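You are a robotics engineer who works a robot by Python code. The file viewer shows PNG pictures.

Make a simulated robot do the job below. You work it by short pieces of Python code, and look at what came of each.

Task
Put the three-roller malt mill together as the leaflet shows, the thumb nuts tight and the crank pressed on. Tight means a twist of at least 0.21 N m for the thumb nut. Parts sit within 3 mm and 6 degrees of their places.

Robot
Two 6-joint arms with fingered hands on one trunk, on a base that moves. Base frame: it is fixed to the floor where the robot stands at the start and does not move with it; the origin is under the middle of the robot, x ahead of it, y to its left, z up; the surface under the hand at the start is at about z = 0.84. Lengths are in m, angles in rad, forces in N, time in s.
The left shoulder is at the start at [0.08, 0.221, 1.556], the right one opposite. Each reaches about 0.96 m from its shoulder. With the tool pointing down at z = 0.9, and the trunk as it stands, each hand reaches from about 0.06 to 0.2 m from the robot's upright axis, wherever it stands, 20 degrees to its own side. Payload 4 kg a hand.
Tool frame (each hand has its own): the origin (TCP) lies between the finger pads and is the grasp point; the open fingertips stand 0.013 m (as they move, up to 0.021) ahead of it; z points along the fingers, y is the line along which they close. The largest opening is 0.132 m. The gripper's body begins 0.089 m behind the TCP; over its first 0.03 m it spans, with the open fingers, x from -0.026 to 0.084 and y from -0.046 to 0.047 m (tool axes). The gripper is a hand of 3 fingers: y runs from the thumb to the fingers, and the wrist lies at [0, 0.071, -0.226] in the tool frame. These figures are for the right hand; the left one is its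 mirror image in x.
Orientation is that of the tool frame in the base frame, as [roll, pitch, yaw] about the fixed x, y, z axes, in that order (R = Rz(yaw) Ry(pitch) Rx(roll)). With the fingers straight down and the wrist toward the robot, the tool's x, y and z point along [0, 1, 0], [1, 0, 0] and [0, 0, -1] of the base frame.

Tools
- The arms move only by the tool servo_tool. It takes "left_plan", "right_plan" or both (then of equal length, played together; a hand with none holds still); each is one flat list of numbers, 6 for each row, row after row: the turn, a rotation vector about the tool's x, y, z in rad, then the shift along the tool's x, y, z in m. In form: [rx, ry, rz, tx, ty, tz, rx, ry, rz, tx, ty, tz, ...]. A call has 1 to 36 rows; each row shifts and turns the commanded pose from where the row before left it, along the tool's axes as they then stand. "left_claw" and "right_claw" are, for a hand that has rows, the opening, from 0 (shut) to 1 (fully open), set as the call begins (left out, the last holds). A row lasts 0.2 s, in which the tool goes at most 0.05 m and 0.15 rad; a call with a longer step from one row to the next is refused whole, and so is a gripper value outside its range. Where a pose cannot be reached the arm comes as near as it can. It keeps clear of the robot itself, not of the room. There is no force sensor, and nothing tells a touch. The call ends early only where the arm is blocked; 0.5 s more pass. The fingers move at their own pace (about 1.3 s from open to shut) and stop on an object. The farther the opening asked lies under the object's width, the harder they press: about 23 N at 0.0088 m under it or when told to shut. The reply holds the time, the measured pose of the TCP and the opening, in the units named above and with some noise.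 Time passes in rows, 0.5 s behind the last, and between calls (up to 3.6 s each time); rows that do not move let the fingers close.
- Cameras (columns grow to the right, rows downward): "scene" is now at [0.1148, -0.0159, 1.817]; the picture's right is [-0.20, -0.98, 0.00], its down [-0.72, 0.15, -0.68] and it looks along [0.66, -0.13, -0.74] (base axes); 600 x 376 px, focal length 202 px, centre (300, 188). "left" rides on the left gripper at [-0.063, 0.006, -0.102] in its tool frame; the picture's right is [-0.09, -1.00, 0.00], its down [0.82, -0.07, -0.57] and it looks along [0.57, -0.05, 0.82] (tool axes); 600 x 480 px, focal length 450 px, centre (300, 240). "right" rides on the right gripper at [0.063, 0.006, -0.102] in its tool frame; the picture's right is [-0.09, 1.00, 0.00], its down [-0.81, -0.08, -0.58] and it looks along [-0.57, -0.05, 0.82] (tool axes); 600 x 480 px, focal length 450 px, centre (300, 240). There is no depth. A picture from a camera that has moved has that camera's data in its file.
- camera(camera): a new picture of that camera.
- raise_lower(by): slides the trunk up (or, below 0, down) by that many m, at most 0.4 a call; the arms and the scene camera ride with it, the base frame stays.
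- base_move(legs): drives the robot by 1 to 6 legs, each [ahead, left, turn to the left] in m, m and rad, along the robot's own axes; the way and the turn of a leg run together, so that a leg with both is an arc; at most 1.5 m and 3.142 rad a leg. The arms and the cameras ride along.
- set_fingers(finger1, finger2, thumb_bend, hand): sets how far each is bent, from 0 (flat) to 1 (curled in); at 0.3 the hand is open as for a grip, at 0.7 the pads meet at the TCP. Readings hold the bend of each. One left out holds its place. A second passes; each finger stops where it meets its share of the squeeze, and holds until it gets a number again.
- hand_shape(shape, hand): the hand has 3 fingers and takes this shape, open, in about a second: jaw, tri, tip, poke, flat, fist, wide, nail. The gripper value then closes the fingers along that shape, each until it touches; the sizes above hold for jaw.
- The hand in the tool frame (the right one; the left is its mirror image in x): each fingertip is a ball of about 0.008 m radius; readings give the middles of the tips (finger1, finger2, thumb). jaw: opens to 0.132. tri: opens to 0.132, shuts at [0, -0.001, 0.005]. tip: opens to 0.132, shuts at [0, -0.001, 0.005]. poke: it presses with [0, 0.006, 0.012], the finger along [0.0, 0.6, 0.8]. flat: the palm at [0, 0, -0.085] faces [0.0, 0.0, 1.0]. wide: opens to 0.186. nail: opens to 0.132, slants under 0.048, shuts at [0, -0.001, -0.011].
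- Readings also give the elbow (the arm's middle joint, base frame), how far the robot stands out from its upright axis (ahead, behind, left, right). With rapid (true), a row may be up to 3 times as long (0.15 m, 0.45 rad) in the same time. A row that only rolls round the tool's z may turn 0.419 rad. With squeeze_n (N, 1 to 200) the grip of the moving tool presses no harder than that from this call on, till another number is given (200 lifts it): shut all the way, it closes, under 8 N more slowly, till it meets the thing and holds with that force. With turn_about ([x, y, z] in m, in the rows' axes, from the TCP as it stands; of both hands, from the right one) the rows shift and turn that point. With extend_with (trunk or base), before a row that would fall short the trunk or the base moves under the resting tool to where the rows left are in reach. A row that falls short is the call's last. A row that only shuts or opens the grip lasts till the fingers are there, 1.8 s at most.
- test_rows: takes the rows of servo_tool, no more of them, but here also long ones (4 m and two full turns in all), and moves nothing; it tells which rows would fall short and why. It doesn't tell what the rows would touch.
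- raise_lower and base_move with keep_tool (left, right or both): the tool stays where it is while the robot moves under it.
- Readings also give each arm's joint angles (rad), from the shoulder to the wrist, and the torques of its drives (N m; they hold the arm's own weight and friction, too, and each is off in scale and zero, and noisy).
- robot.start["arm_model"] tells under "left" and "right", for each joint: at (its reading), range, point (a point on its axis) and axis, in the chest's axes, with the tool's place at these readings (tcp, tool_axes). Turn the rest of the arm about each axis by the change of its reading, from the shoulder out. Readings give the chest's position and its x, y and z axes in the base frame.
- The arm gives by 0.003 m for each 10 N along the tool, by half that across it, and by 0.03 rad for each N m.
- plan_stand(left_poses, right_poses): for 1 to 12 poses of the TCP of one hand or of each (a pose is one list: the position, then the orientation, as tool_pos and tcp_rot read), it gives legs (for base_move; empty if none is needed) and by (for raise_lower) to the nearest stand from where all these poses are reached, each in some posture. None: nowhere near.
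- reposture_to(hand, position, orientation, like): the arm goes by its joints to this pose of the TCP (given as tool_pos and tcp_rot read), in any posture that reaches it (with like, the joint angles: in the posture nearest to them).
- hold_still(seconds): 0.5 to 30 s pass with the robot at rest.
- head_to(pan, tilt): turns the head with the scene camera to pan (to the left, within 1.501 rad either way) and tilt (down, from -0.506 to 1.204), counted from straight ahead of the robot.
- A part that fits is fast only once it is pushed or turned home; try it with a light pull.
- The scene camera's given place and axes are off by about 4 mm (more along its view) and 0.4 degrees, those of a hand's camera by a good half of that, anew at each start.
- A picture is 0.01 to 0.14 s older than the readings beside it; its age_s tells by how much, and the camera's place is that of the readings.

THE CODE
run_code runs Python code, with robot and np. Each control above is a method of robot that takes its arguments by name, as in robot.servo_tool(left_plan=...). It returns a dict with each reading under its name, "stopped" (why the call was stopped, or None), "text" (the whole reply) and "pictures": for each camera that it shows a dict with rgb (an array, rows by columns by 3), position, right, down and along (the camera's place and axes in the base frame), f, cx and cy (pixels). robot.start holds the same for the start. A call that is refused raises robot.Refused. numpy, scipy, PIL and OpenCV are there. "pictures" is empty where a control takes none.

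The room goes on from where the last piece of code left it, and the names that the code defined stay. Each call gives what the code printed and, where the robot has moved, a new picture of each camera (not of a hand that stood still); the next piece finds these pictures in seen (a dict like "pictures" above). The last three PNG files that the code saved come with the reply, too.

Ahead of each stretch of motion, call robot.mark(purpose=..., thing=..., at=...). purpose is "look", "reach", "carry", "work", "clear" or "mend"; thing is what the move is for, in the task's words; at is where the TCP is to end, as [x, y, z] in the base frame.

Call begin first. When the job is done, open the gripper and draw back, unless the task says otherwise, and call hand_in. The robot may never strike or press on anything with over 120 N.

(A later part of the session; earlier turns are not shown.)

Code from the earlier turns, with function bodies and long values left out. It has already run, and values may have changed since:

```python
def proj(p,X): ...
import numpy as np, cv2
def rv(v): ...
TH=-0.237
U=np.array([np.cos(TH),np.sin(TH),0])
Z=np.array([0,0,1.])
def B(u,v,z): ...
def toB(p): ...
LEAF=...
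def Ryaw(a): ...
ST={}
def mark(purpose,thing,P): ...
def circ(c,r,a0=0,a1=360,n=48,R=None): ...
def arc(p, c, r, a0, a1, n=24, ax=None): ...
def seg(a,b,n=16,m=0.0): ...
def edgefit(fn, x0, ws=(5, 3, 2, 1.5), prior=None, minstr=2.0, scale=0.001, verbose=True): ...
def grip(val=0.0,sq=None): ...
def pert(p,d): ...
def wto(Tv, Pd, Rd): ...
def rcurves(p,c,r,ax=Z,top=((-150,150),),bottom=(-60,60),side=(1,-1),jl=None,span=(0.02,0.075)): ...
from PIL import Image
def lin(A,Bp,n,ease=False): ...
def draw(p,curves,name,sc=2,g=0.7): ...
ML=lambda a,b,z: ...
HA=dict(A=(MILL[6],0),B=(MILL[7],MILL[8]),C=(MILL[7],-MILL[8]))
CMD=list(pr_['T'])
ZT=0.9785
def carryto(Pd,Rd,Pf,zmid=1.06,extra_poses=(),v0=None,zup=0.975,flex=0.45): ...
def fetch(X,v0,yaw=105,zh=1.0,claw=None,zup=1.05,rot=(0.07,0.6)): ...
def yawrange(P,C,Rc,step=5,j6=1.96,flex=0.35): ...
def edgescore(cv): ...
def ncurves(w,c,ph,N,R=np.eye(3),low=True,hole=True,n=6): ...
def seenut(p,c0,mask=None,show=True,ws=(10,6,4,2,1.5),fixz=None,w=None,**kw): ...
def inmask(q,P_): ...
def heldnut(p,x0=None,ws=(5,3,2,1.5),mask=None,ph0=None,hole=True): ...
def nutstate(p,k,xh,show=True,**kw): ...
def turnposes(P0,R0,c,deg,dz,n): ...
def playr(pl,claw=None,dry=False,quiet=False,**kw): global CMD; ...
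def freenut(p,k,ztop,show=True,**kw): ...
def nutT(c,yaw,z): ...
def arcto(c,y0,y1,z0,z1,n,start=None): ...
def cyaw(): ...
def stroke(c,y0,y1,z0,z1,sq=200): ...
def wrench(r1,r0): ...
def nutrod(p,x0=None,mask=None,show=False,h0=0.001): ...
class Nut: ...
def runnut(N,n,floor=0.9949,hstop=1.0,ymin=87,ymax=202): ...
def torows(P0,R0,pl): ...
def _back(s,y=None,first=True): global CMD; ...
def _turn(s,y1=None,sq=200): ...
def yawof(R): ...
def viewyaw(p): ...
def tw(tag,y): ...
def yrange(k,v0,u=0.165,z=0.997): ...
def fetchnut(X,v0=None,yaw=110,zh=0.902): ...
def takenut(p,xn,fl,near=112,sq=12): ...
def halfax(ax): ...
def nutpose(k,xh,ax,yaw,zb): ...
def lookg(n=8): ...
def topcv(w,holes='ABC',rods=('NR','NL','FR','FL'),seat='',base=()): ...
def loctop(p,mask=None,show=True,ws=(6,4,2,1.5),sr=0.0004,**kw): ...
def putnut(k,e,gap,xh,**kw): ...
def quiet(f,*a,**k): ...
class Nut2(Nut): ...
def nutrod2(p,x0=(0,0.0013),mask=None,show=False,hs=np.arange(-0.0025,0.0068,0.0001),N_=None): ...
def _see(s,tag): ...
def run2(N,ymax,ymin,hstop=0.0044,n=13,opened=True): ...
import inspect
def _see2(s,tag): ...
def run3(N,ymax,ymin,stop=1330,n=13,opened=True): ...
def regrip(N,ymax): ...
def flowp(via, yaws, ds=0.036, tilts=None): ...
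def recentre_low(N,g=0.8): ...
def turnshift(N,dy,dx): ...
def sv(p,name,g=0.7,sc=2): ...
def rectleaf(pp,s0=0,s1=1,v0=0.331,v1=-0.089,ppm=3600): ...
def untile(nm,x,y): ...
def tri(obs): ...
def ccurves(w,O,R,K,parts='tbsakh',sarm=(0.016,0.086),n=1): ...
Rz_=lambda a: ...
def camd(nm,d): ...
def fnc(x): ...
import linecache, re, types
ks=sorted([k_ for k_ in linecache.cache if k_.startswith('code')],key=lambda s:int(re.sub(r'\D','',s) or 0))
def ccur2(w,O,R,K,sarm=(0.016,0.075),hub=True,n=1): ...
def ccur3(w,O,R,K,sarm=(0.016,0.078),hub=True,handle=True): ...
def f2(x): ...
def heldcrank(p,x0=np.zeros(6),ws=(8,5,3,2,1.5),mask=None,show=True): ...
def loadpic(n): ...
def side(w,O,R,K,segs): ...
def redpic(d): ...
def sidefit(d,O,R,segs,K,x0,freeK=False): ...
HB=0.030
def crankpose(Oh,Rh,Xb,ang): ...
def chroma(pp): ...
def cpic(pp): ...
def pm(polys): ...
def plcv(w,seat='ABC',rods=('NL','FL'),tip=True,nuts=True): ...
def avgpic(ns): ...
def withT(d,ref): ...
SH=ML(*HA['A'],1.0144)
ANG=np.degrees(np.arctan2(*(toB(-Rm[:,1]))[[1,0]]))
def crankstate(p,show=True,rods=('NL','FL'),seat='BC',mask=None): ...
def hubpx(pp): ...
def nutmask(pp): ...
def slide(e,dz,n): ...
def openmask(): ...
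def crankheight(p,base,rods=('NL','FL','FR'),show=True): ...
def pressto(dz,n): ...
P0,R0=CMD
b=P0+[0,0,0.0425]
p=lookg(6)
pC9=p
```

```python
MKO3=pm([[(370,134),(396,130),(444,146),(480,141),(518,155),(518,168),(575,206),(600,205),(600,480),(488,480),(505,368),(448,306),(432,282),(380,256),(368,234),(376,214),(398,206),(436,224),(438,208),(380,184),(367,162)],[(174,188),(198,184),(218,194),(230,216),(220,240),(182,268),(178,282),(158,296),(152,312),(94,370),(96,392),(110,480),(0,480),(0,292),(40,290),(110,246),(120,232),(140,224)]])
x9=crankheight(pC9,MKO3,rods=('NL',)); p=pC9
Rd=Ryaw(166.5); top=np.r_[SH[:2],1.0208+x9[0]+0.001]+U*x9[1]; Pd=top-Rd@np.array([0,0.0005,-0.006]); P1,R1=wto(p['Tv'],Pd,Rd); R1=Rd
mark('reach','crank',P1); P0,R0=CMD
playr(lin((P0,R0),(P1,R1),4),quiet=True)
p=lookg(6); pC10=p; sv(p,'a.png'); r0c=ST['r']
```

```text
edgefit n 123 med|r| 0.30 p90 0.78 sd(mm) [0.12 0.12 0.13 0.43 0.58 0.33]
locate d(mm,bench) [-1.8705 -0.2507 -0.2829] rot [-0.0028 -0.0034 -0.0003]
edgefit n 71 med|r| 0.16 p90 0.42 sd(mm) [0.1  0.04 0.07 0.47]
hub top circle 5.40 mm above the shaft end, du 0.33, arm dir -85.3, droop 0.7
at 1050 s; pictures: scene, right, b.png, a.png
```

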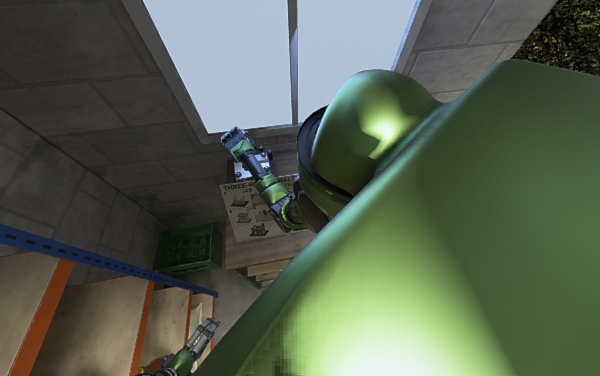

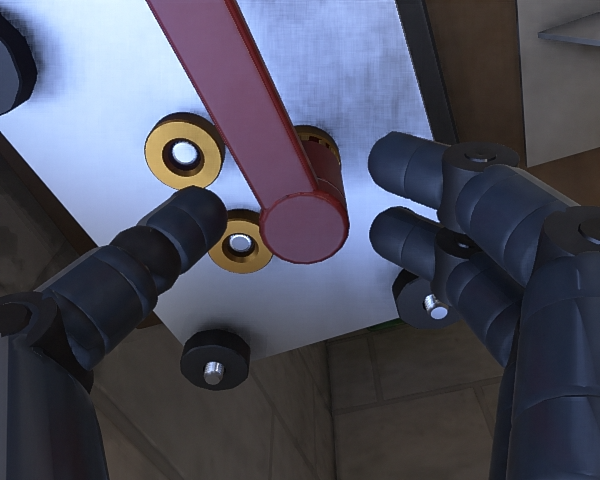

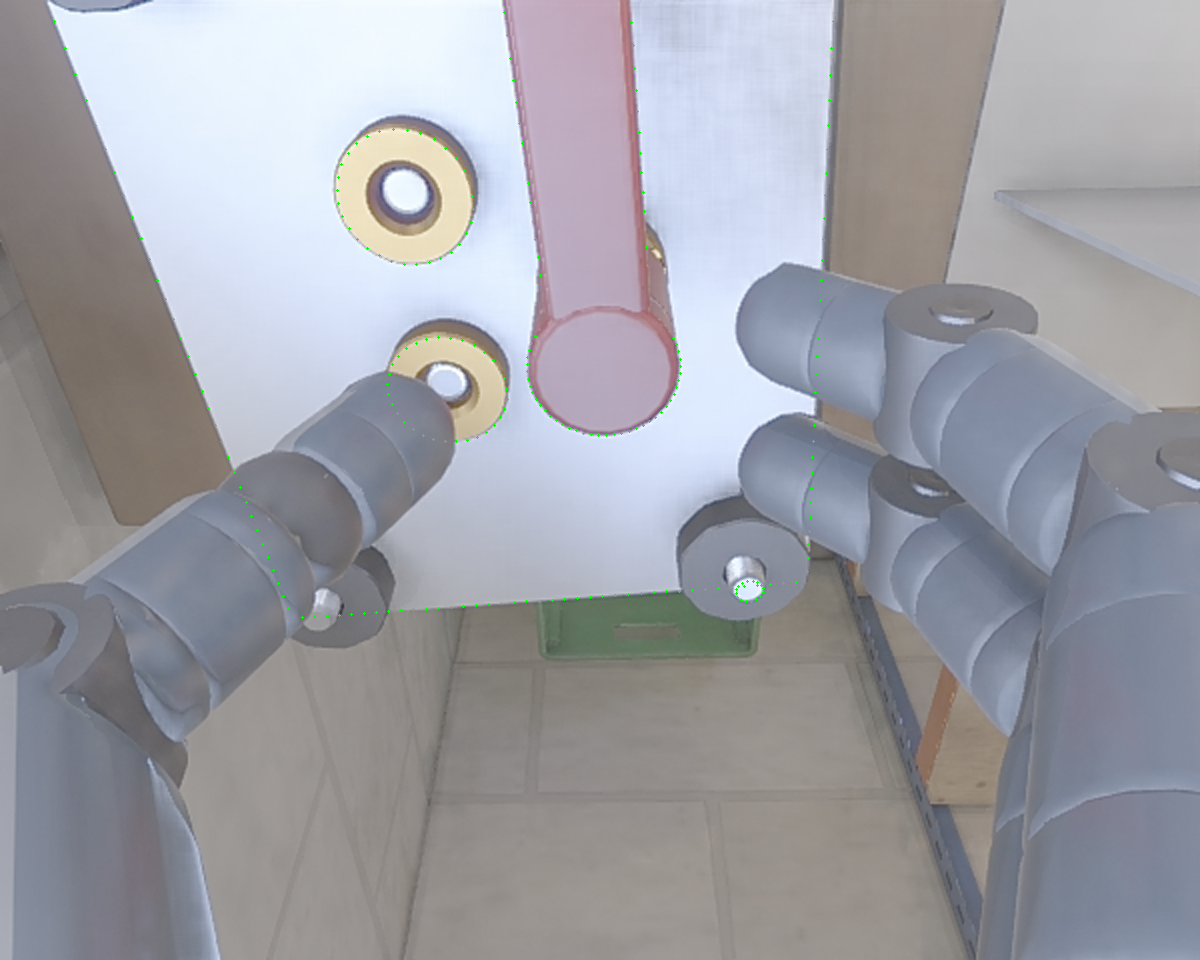

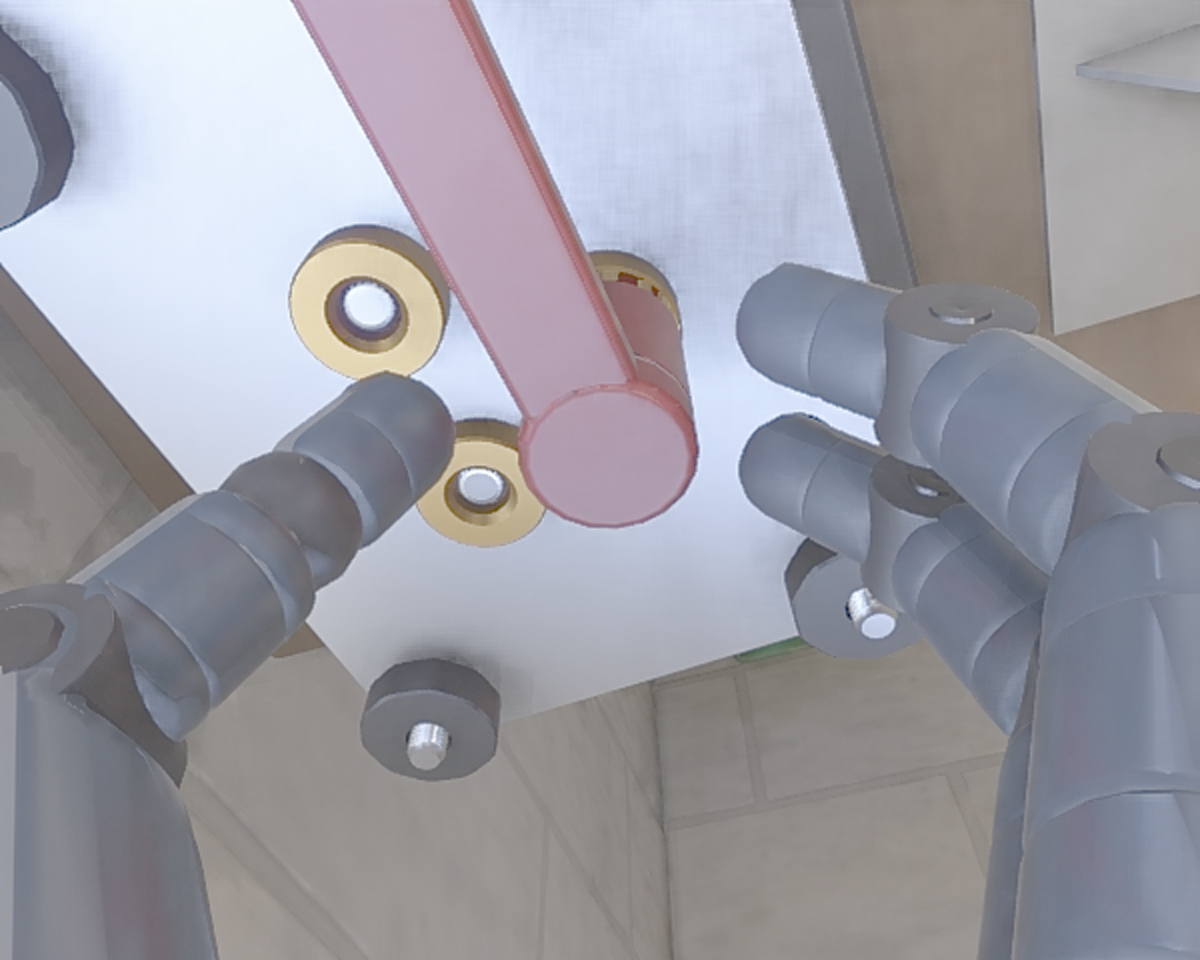

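```python
xa_=crankheight(pC10,MKO3,rods=('NL','FL'),show=False)
mark('work','crank',CMD[0]+[0,0,0.009]); grip(0,200); r0c=ST['r']; pC11=lookg(6)
P0,R0=CMD; playr(lin((P0,R0),(P0+[0,0,0.009],R0),3),quiet=True); r=ST['r']; wrench(r,r0c); pC12=lookg(6)
print('hand rose by reading %.1f mm'%((pC12['T'][0][2]-pC11['T'][0][2])*1000), r['right_fingertips'])
MKG=pm([[(322,140),(342,134),(394,146),(425,141),(462,155),(462,168),(520,202),(600,205),(600,480),(455,480),(460,364),(400,308),(384,284),(340,262),(335,200),(322,180)],[(225,186),(250,180),(272,192),(276,225),(236,270),(206,294),(203,306),(137,364),(137,382),(134,480),(0,480),(0,295),(40,282),(88,277),(150,236),(180,219)]])
for pp_ in (pC11,pC12): crankheight(pp_,MKG,rods=('FL',))
a_=draw(pC11,[],'a.png',sc=3)[200:900,600:1300]; b_=draw(pC12,[],'a.png',sc=3)[200:900,600:1300]; Image.fromarray(np.hstack([a_,b_])).save('a.png')
```

```text
edgefit n 120 med|r| 0.29 p90 0.91 sd(mm) [0.09 0.09 0.13 0.34 0.63 0.39]
locate d(mm,bench) [-0.7216 -0.2099 -0.5922] rot [-0.0009 -0.0025  0.0015]
edgefit n 76 med|r| 0.33 p90 0.80 sd(mm) [0.08 0.05 0.1  0.32]
hub top circle 6.27 mm above the shaft end, du 0.38, arm dir -86.2, droop -2.7
t 1051.8 stopped None TCP [0.9038 0.2208 1.0145] yaw 166.8 z [-0.0066  0.0005] w 0.0164 | base [0.1635 0.0817] hd 50.0 zc 1.5225
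  q [0.389, 0.358, 0.0, 1.491, -0.449, -1.312, -2.431] tau [-1.16, 13.93, -1.32, 8.48, -0.75, 0.34, 0.09]
  tips [[0.012, 0.0157, 0.0048], [-0.0117, 0.0138, 0.0047], [0.0003, -0.0163, 0.0036]] [0.66, 0.67, 0.65]
hand pushes with N (bench) [ 1.5195  1.6072 -4.4918] torque [-0.0501  0.0437  0.0144] sd z 0.10
hand rose by reading 11.7 mm [[0.0122, 0.0137, 0.0047], [-0.0117, 0.0117, 0.0051], [0.0002, -0.0118, 0.0011]]
edgefit n 96 med|r| 0.22 p90 0.62 sd(mm) [0.09 0.08 0.13 0.28 0.61 0.36]
locate d(mm,bench) [-1.8123  0.3059 -0.5109] rot [ 0.0026 -0.0089  0.0001]
edgefit n 49 med|r| 0.20 p90 0.65 sd(mm) [0.09 0.07 0.11 0.28]
hub top circle 5.99 mm above the shaft end, du -0.39, arm dir -86.3, droop -3.6
edgefit n 101 med|r| 0.25 p90 0.90 sd(mm) [0.09 0.09 0.13 0.3  0.6  0.35]
locate d(mm,bench) [-1.8134 -0.472  -0.901 ] rot [ 0.0017 -0.0075  0.0005]
edgefit n 48 med|r| 0.33 p90 1.32 sd(mm) [0.15 0.09 0.15 0.36]
hub top circle 17.07 mm above the shaft end, du -2.33, arm dir -85.3, droop -2.7
at 1053 s; pictures: scene, right, b.png, a.png
```

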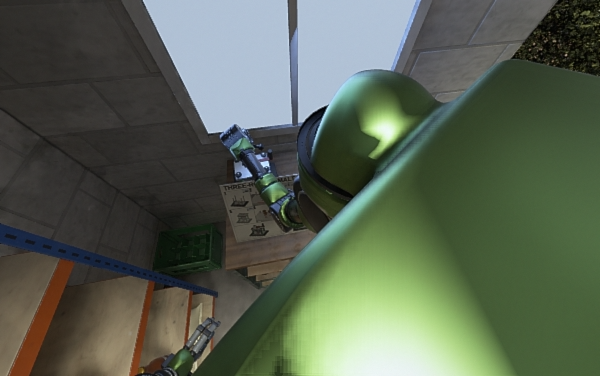

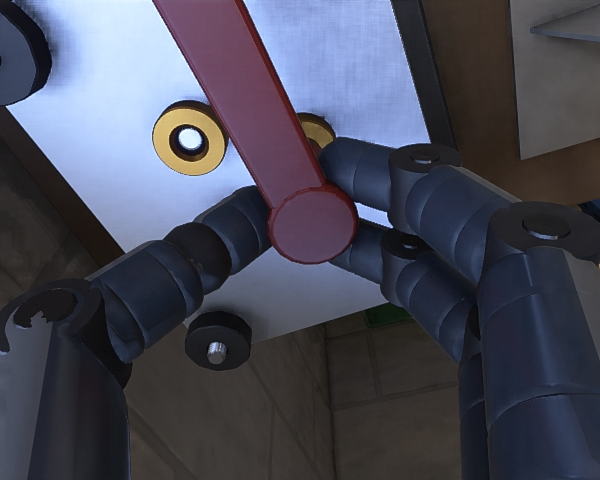

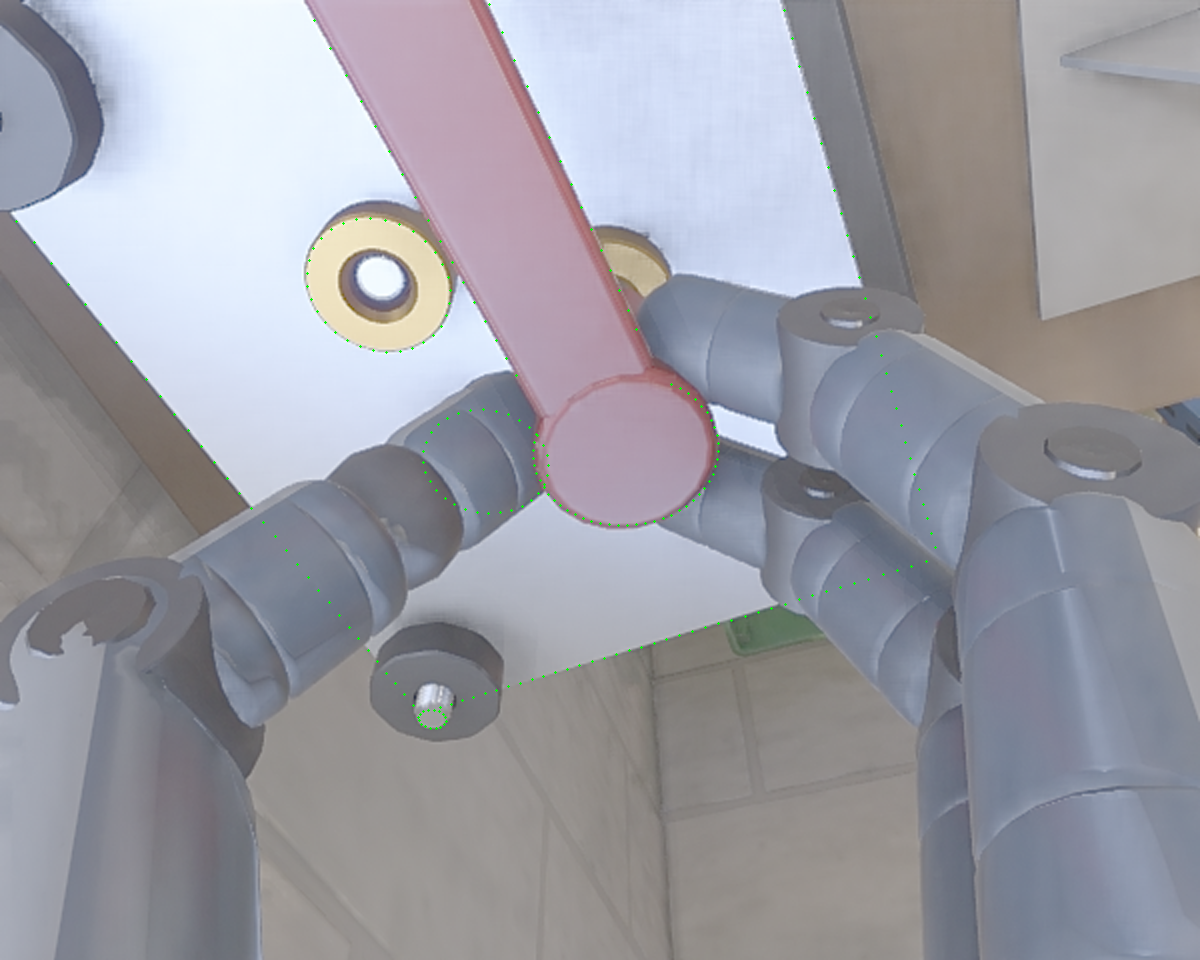

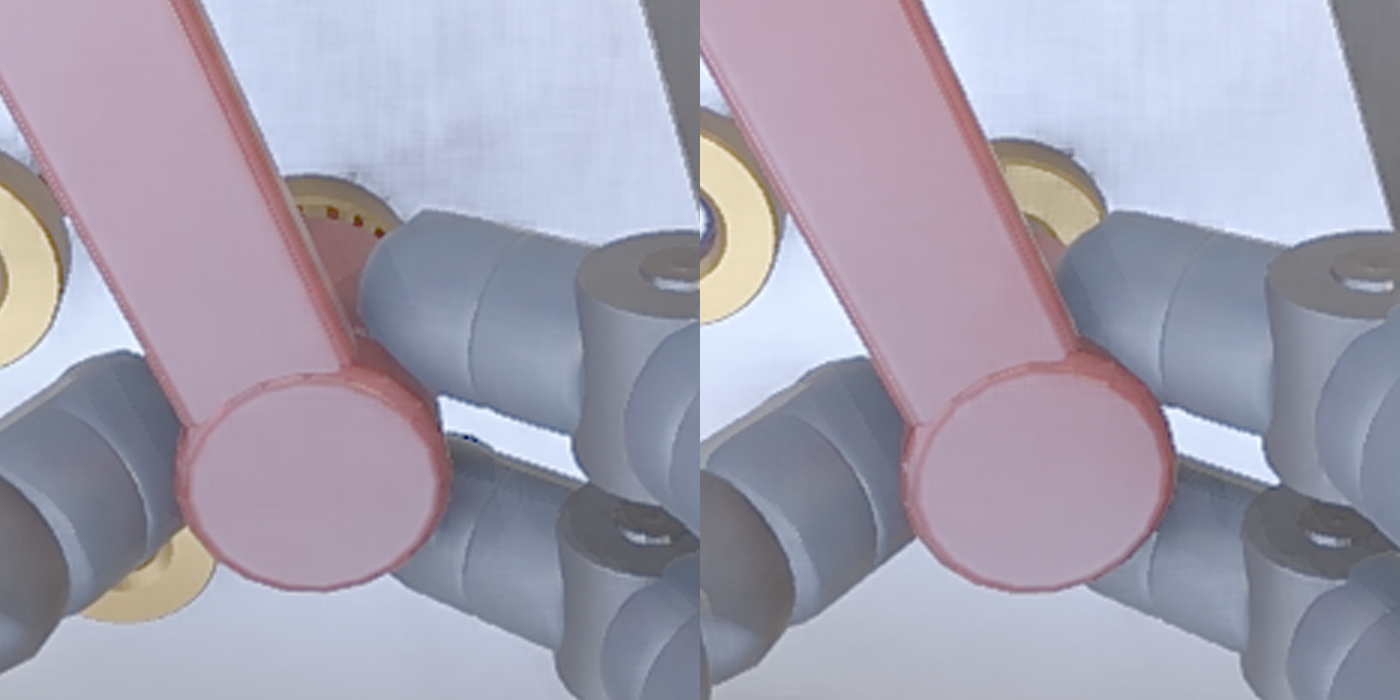

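```python
print(ST['r']['right_joint torques'], r0c['right_joint torques'], toB(CMD[0]-pC12['T'][0])*1000, toB(CMD[0]-[0,0,0.009]-pC11['T'][0])*1000, toB(CMD[0]-[0,0,0.009]-pC10['T'][0])*1000)
e=Rz_(TH+np.radians(ANG)); O=np.r_[SH[:2],1.0208]; FA=ML(*HA['A'],ZT+0.008)
tiles=[]
for nm in ('pC8','pP1','pP2','pP3','pP4','pC9'):
    pp_=globals()[nm]; w=pert(pp_,pp_['d']); w.pop('mask',None)
    fn=lambda x:[(w,seg(O+e[:,1]*(x[0]+sg*0.008+x[1]*0.02/0.03)+e[:,0]*0.02-Z*0.001,O+e[:,1]*(x[0]+sg*0.008+x[1]*0.052/0.03)+e[:,0]*0.052-Z*0.001,20)) for sg in (1,-1)]
    x=edgefit(fn,np.array([0.0007,0]),ws=(6,4,2,1.5),verbose=False)
    print(nm,'arm offset at hub %.2f mm (+ is toward the wall), turn %.1f deg'%(x[0]*1000,np.degrees(x[1]/0.03)))
    cv=[(w,circ(FA,0.012,n=60)),(w,circ(FA-Z*0.0078,0.0123,n=60)),(w,circ(O,0.012,n=40))]+fn(np.zeros(2)); im=draw(pp_,cv,'a.png',sc=5); u=(proj(w,FA).ravel()*5).astype(int); tiles.append(im[max(0,u[1]-330):max(0,u[1]-330)+700,u[0]-290:u[0]+290])
Image.fromarray(np.vstack([np.hstack(tiles[:3]),np.hstack(tiles[3:])])).save('a.png')
```

```text
[-1.84, 13.23, -1.39, 6.62, -0.4, 0.46, 0.21] [-1.16, 13.93, -1.32, 8.48, -0.75, 0.34, 0.09] [-0.2295 -1.8697 -0.6086] [-0.2727 -1.2152  2.0474] [ 0.5796 -1.2162  0.562 ]
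pC8 arm offset at hub -0.66 mm (+ is toward the wall), turn 0.1 deg
pP1 arm offset at hub -0.07 mm (+ is toward the wall), turn 0.3 deg
pP2 arm offset at hub 0.29 mm (+ is toward the wall), turn 0.1 deg
pP3 arm offset at hub 0.31 mm (+ is toward the wall), turn 0.2 deg
pP4 arm offset at hub 0.39 mm (+ is toward the wall), turn -0.1 deg
pC9 arm offset at hub 0.21 mm (+ is toward the wall), turn -0.1 deg
at 1053 s; pictures: a.png
```

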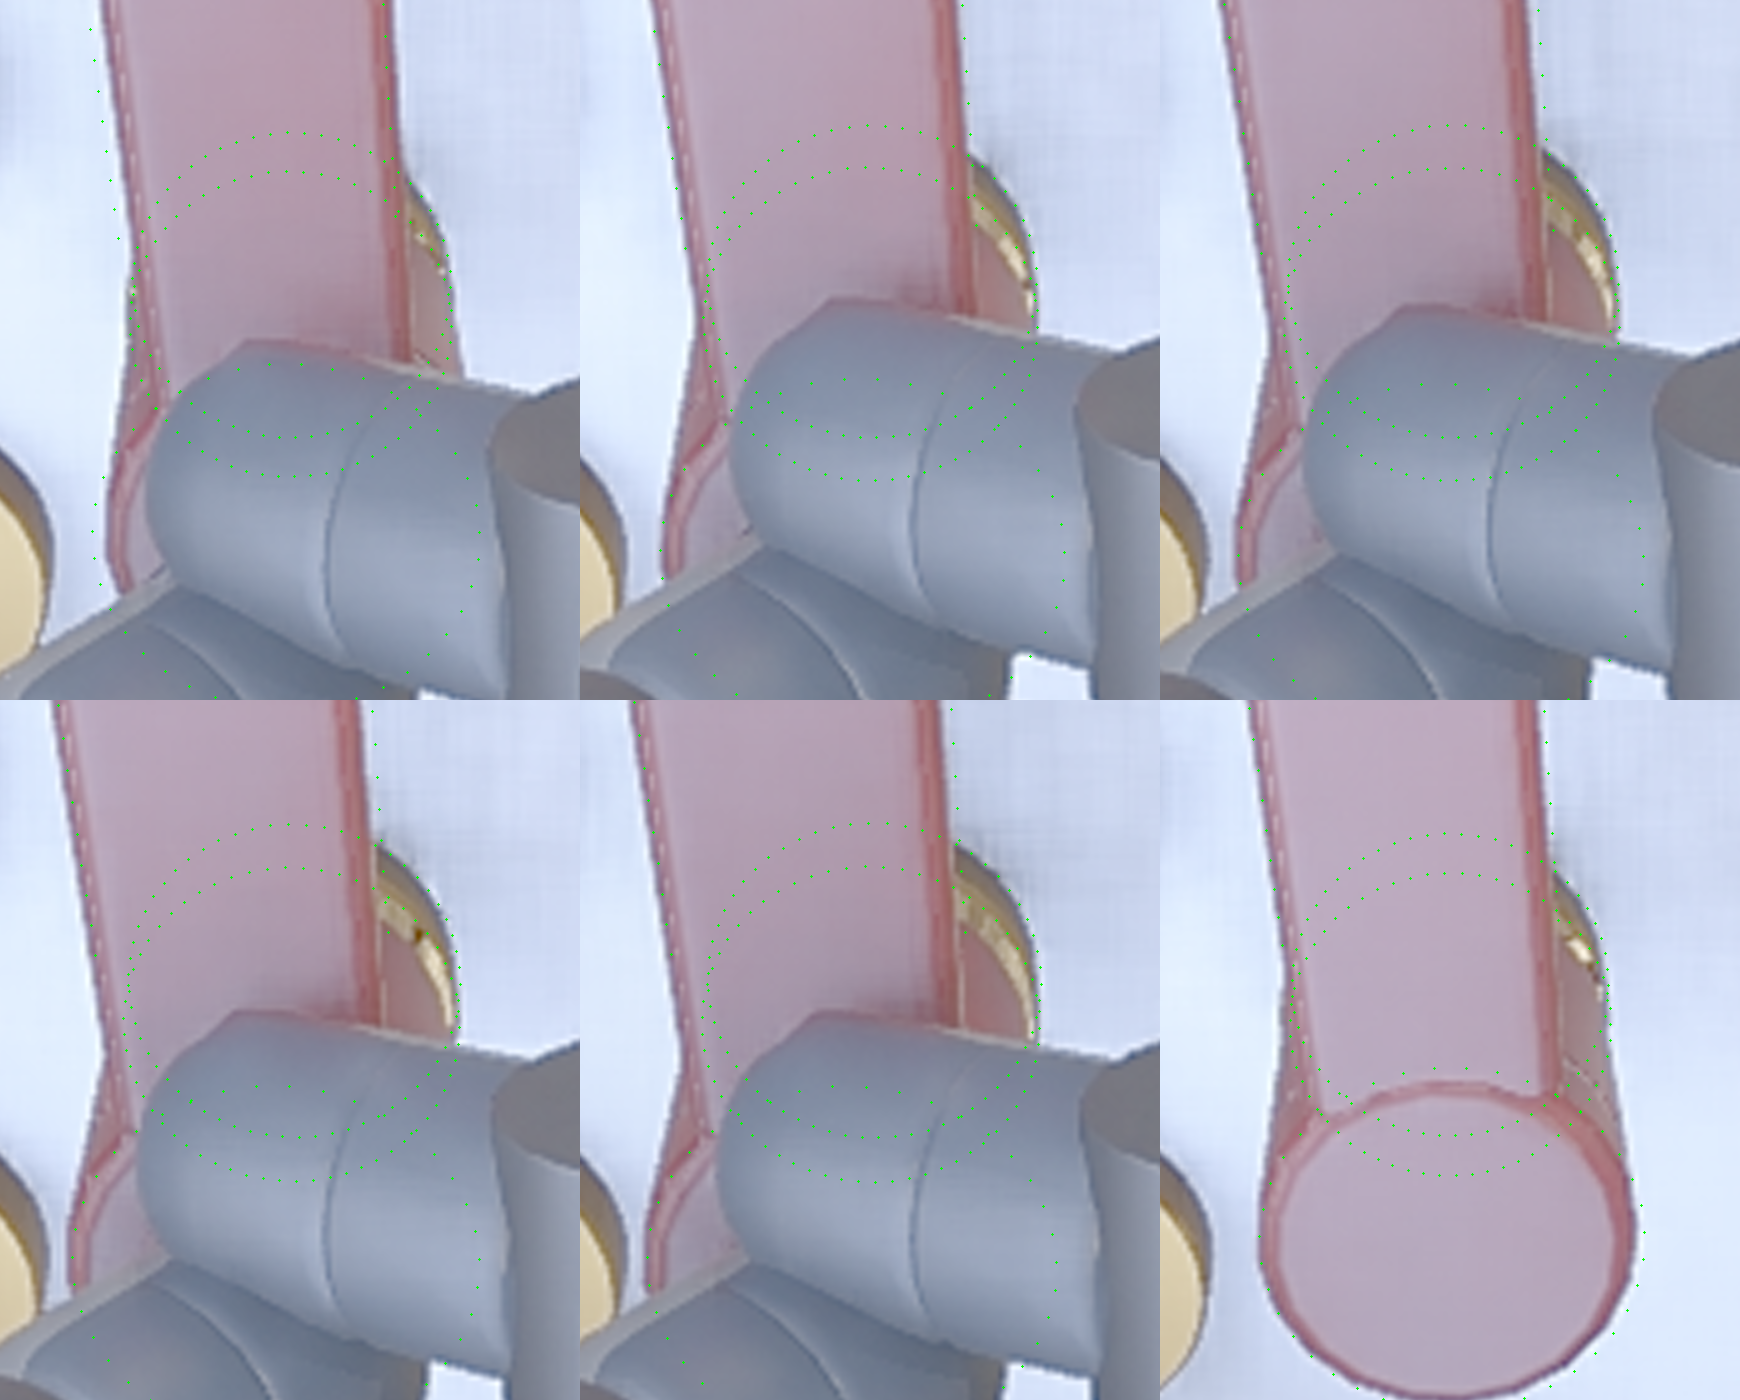

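```python
pl_s=[robot.camera(camera='left')['pictures']['left'] for _ in range(8)]; pLf=dict(pl_s[0]); pLf['rgb']=np.mean([np.asarray(a['rgb'],float) for a in pl_s],0)
A_=rectleaf(LEAF,s0=0.01,s1=0.31,v0=0.28,v1=0.165,ppm=8000); B_=rectleaf(pLf,s0=0.01,s1=0.31,v0=0.28,v1=0.165,ppm=8000)
Image.fromarray(A_).save('a.png'); Image.fromarray(B_).save('b.png'); print(A_.shape, np.linalg.norm(LEAF['position']-B(0.62,0.22,0.89)), np.linalg.norm(pLf['position']-B(0.62,0.22,0.89)))
```

```text
(724, 920, 3) 0.43500907025346064 0.5105151215079083
at 1053 s; pictures: a.png, b.png
```

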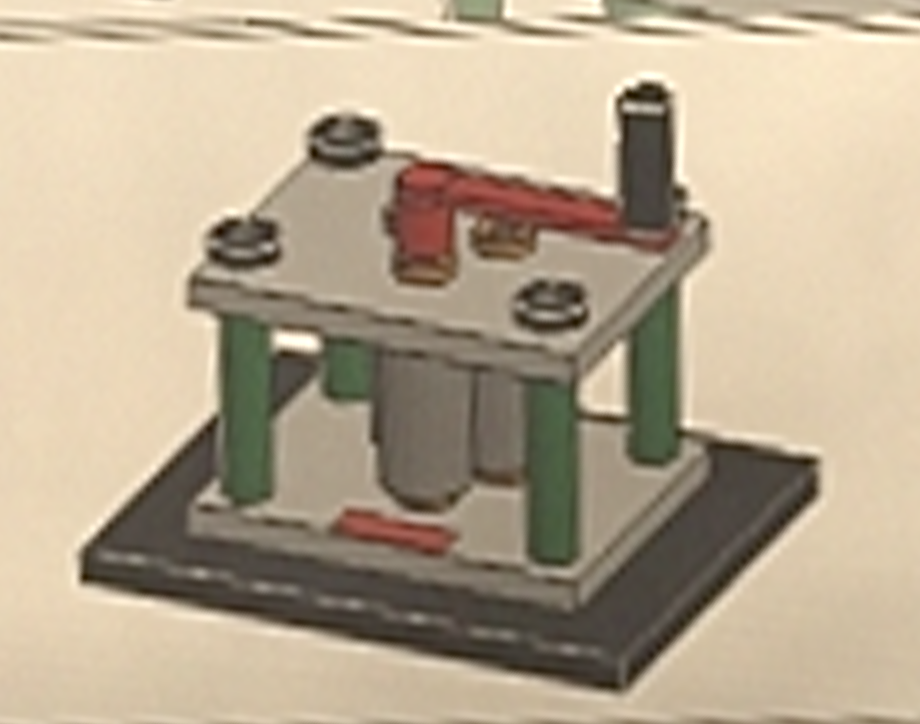

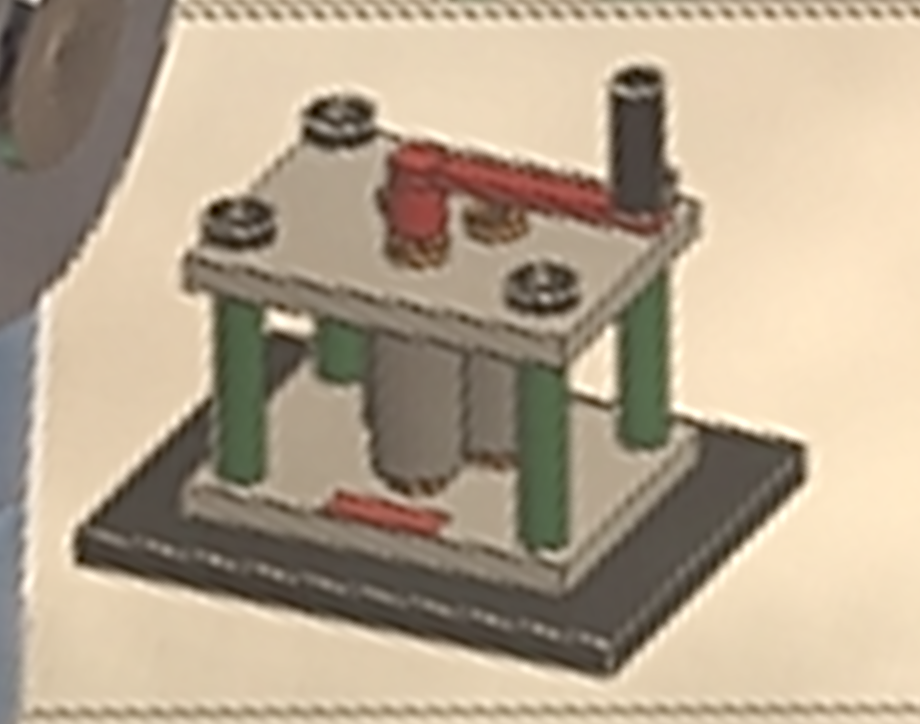

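```python
def ccur4(w,O,R,sarm=(0.016,0.07),a0=50,a1=310):
    ex,ey,ez=R.T; cam=w['position']; o=[(w,circ(O,0.012,a0,a1,50,R))]
    for sg in (1,-1):
        near=sg*((cam-O)@ey)>0.008; dz=0.0062 if near else 0.0005
        o.append((w,seg(O+ex*sarm[0]+sg*ey*0.0079-ez*dz,O+ex*sarm[1]+sg*ey*0.0079-ez*dz,24)))
    return o
def crankworld(p,base,z0,rods=('FL',),name='b.png',loc=True):
    if loc: quiet(crankheight,p,base,rods=rods,show=False)
    w=pert(p,p['d']); w.pop('mask',None); e=Rz_(TH+np.radians(ANG)); O=np.r_[SH[:2],z0]
    T_=lambda x:(O+x[:3],rv(e[:,1]*x[3]*20+e[:,0]*x[4]*20)@Rz_(x[5]*20)@e)
    x=edgefit(lambda x:ccur4(w,*T_(x)),np.zeros(6),ws=(8,5,3,2,1.5),prior=lambda x:x[3:5]*20/0.06*0.5); O_,R_=T_(x)
    print('hub top vs shaft end',toB(O_-SH)*1000,'lean deg (u,v)',np.degrees(toB(R_[:,2])[:2]),'arm dir %.1f'%np.degrees(np.arctan2(*toB(R_[:,0])[[1,0]])),'hub bottom',toB(O_-R_[:,2]*HB-SH)*1000)
    p['ccv']=ccur4(w,O_,R_)+[(w,arc(w,O_-R_[:,2]*HB,0.012,-70,70,20,R_[:,2]))]; draw(p,p['ccv'],name,sc=3); Image.open(name).crop((400,0,1300,900)).save(name); return O_,R_
for pp_,z0,nm in ((pC10,1.0208,'a.png'),(pC11,1.0208,'b.png'),(pC12,1.0315,'c.png')): O_,R_=crankworld(pp_,None,z0,name=nm,loc=False)
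```

```text
edgefit n 87 med|r| 0.08 p90 0.28 sd(mm) [0.08 0.18 0.21 0.41 0.49 0.13]
hub top vs shaft end [0.5064 0.1132 5.4259] lean deg (u,v) [-0.6339 -1.7093] arm dir -84.7 hub bottom [  0.8383   1.0082 -24.5589]
edgefit n 86 med|r| 0.17 p90 1.26 sd(mm) [0.09 0.17 0.22 0.45 0.59 0.15]
hub top vs shaft end [0.0447 0.1156 4.7009] lean deg (u,v) [-1.6496 -1.0376] arm dir -85.0 hub bottom [  0.9084   0.6589 -25.2818]
edgefit n 88 med|r| 0.30 p90 1.02 sd(mm) [0.1  0.21 0.25 0.44 0.54 0.13]
hub top vs shaft end [-1.205   3.1017 13.2782] lean deg (u,v) [-1.3742  1.3541] arm dir -85.3 hub bottom [ -0.4855   2.3927 -16.7048]
at 1053 s; pictures: a.png, b.png, c.png
```

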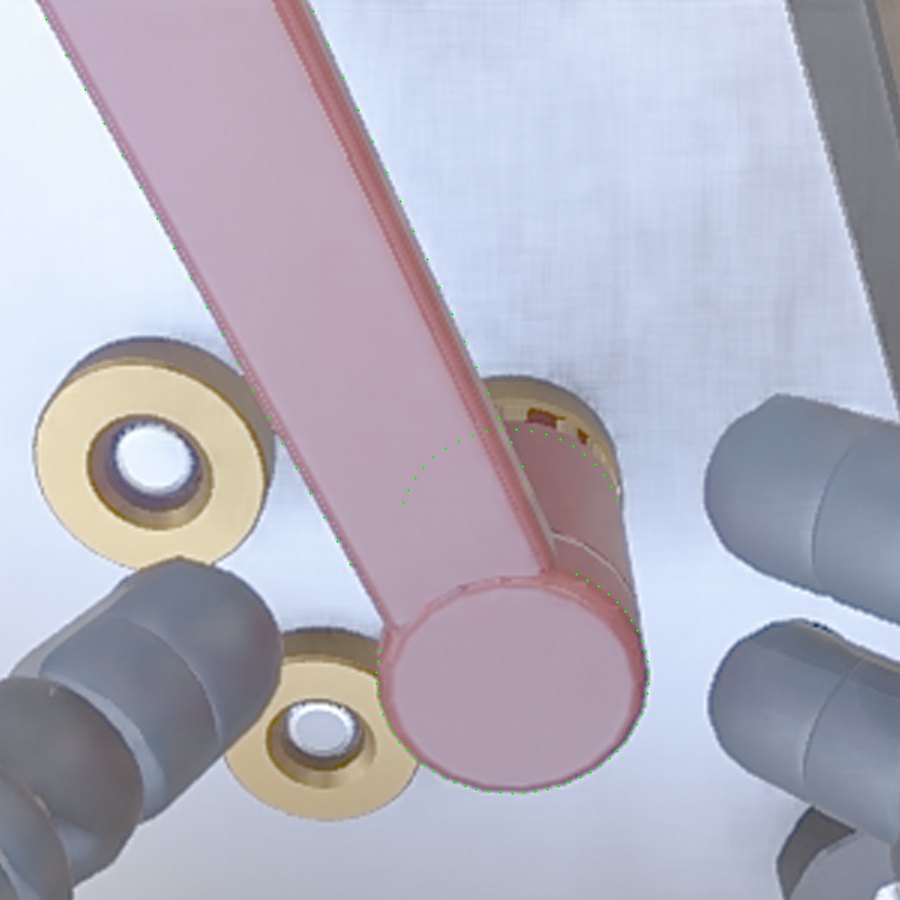

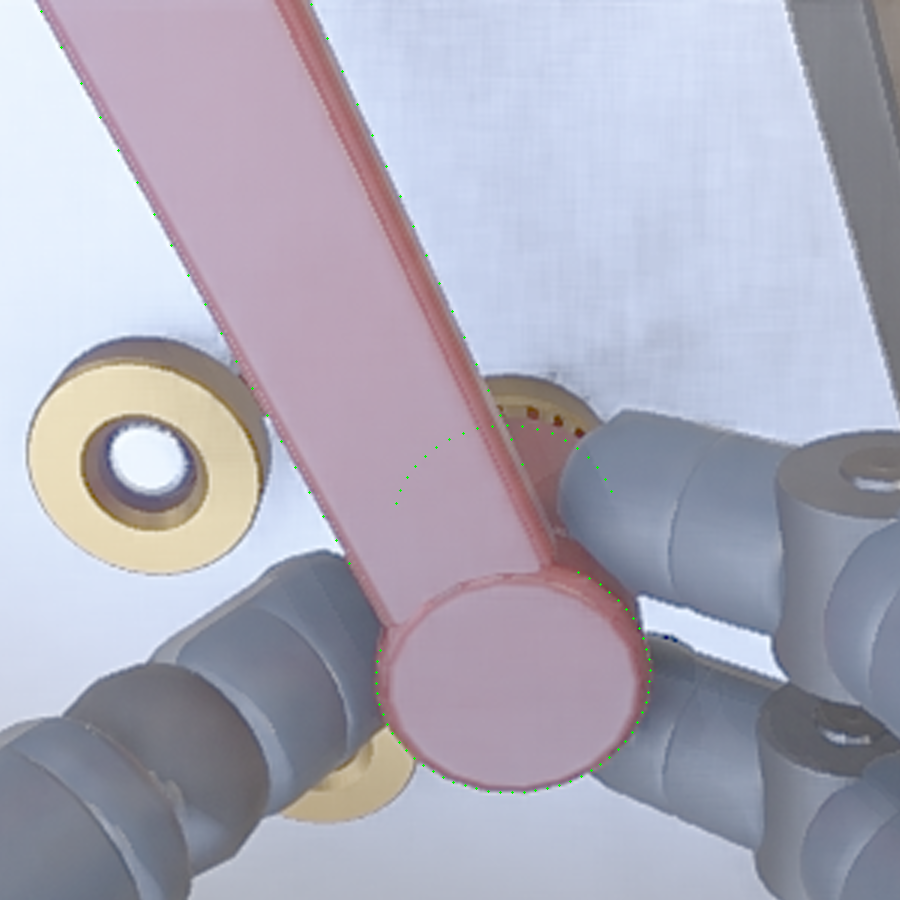

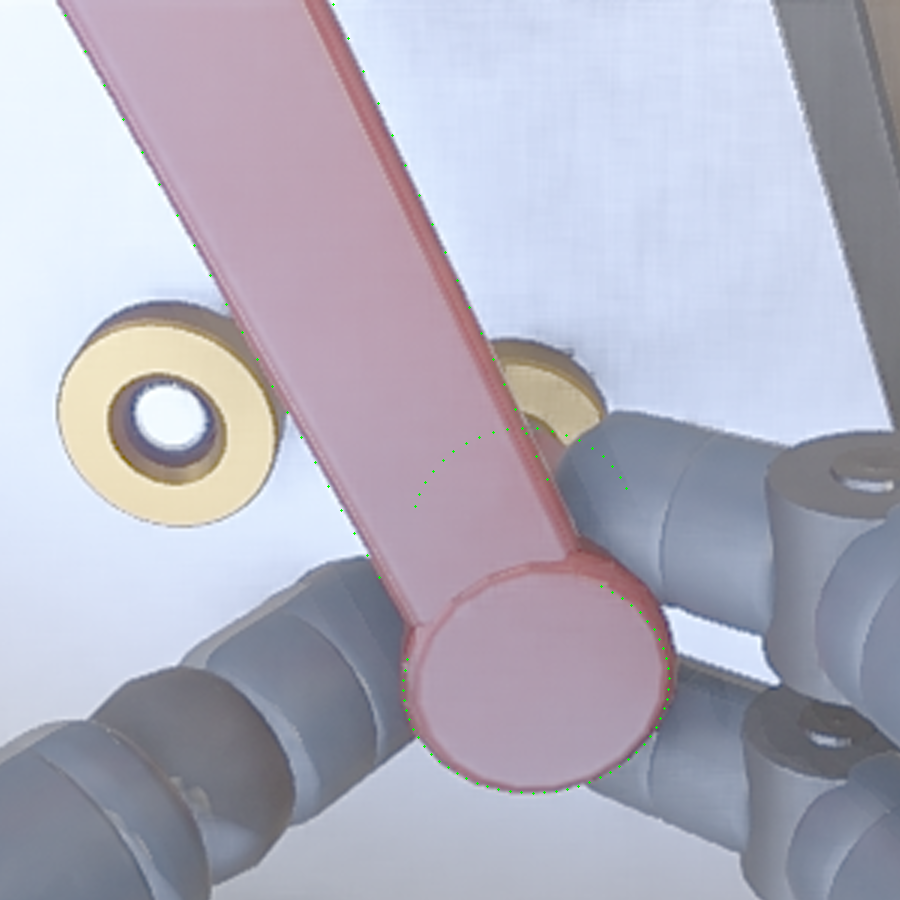

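```python
rfree=dict(ST['r']); rfree['right_joint torques']=[-1.8,12.9,-1.4,7.1,-0.4,0.3,0.2]
P0,R0=CMD; mark('mend','crank',P0-[0,0,0.0115])
a=P0+B(0.0004,0,-0.006); playr(lin((P0,R0),(a,R0),2),quiet=True); r=ST['r']; print(r['right_joint torques']); wrench(r,rfree); p=lookg(6); pC13=p
quiet(crankheight,p,MKG,rods=('FL',),show=False); print('hand moved (vision) %.1f mm'%((p['Tv'][0][2]-pC12['Tv'][0][2])*1000))
P0,R0=CMD; a=P0-[0,0,0.007]; playr(lin((P0,R0),(a,R0),2),quiet=True); r=ST['r']; print(r['right_joint torques']); wrench(r,rfree); p=lookg(6); pC14=p
quiet(crankheight,p,MKG,rods=('FL',),show=False); print('hand moved (vision) %.1f mm'%((p['Tv'][0][2]-pC12['Tv'][0][2])*1000),r['right_fingertips'])
Image.fromarray(np.hstack([draw(pp_,[],'a.png',sc=3)[200:900,600:1300] for pp_ in (pC13,pC14)])).save('a.png')
```

```text
[-1.89, 10.95, -1.6, 6.06, -0.23, 0.21, 0.23]
hand pushes with N (bench) [ 0.0978  0.2167 -3.1197] torque [ 0.0105 -0.0202  0.0013] sd z 0.10
hand moved (vision) -4.6 mm
[-1.47, 11.39, -1.38, 6.26, -0.34, 0.16, 0.27]
hand pushes with N (bench) [ 0.1306 -0.1858 -2.4159] torque [ 0.0203 -0.0049 -0.0921] sd z 0.10
hand moved (vision) -11.2 mm [[0.0127, 0.0122, 0.0055], [-0.0117, 0.0117, 0.0051], [-0.0003, -0.0138, 0.0021]]
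at 1055 s; pictures: scene, right, a.png
```

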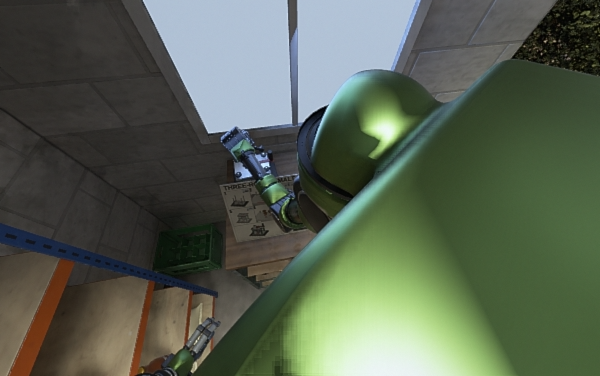

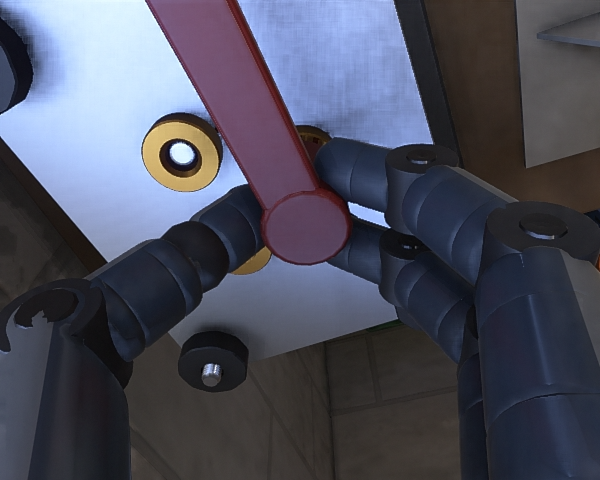

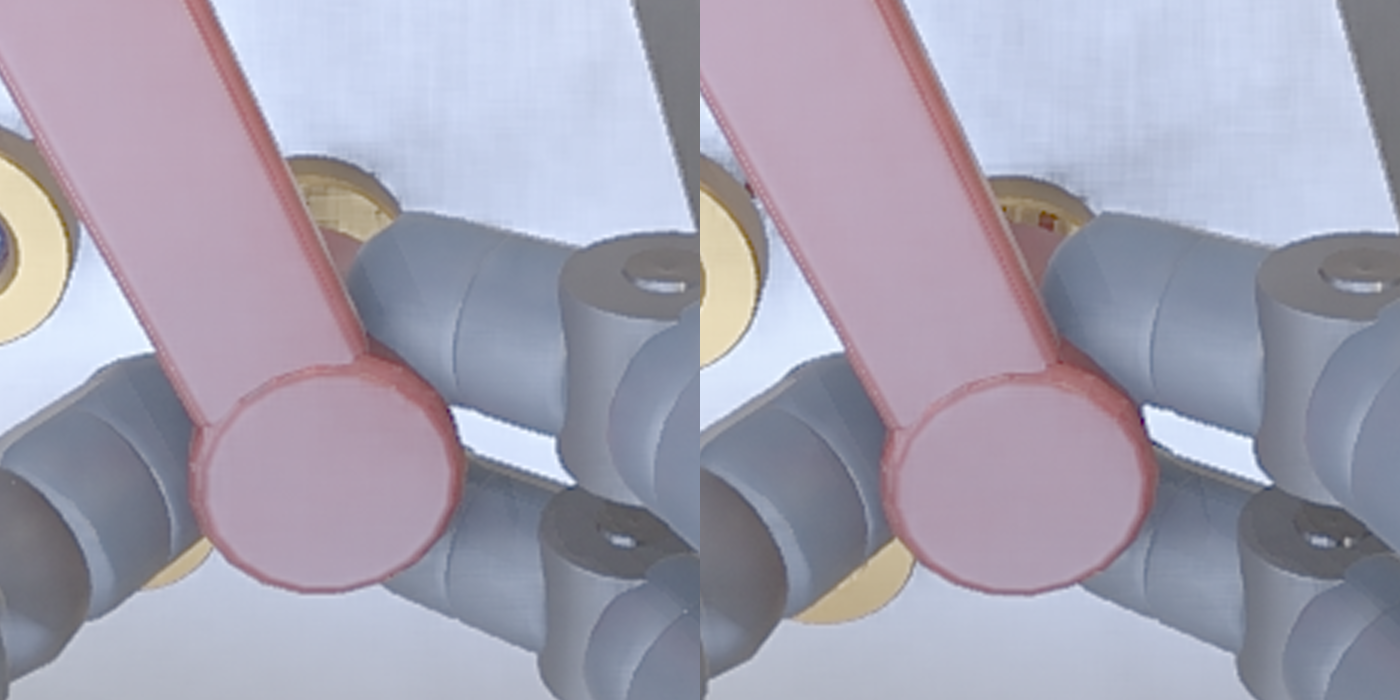

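```python
P0,R0=CMD; a=P0-[0,0,0.017]; mark('work','crank',a)
playr(lin((P0,R0),(a,R0),4),quiet=True); r=ST['r']; print(r['right_joint torques']); wrench(r,rfree); p=lookg(6); pC15=p
quiet(crankheight,p,MKG,rods=('FL',),show=False); print('hand moved (vision) %.1f mm'%((p['Tv'][0][2]-pC14['Tv'][0][2])*1000),r['right_fingertips'])
Image.fromarray(np.hstack([draw(pp_,[],'a.png',sc=3)[200:900,600:1300] for pp_ in (pC14,pC15)])).save('a.png')
```

```text
[-1.2, 1.44, -1.55, -1.12, 0.7, -0.78, 0.27]
hand pushes with N (bench) [  0.4351   0.2551 -21.0011] torque [ 0.071   0.0476 -0.0267] sd z 0.10
hand moved (vision) -3.2 mm [[0.0118, 0.0133, 0.0043], [-0.012, 0.0126, 0.004], [-0.0003, -0.0138, 0.0021]]
at 1056 s; pictures: scene, right, a.png
```

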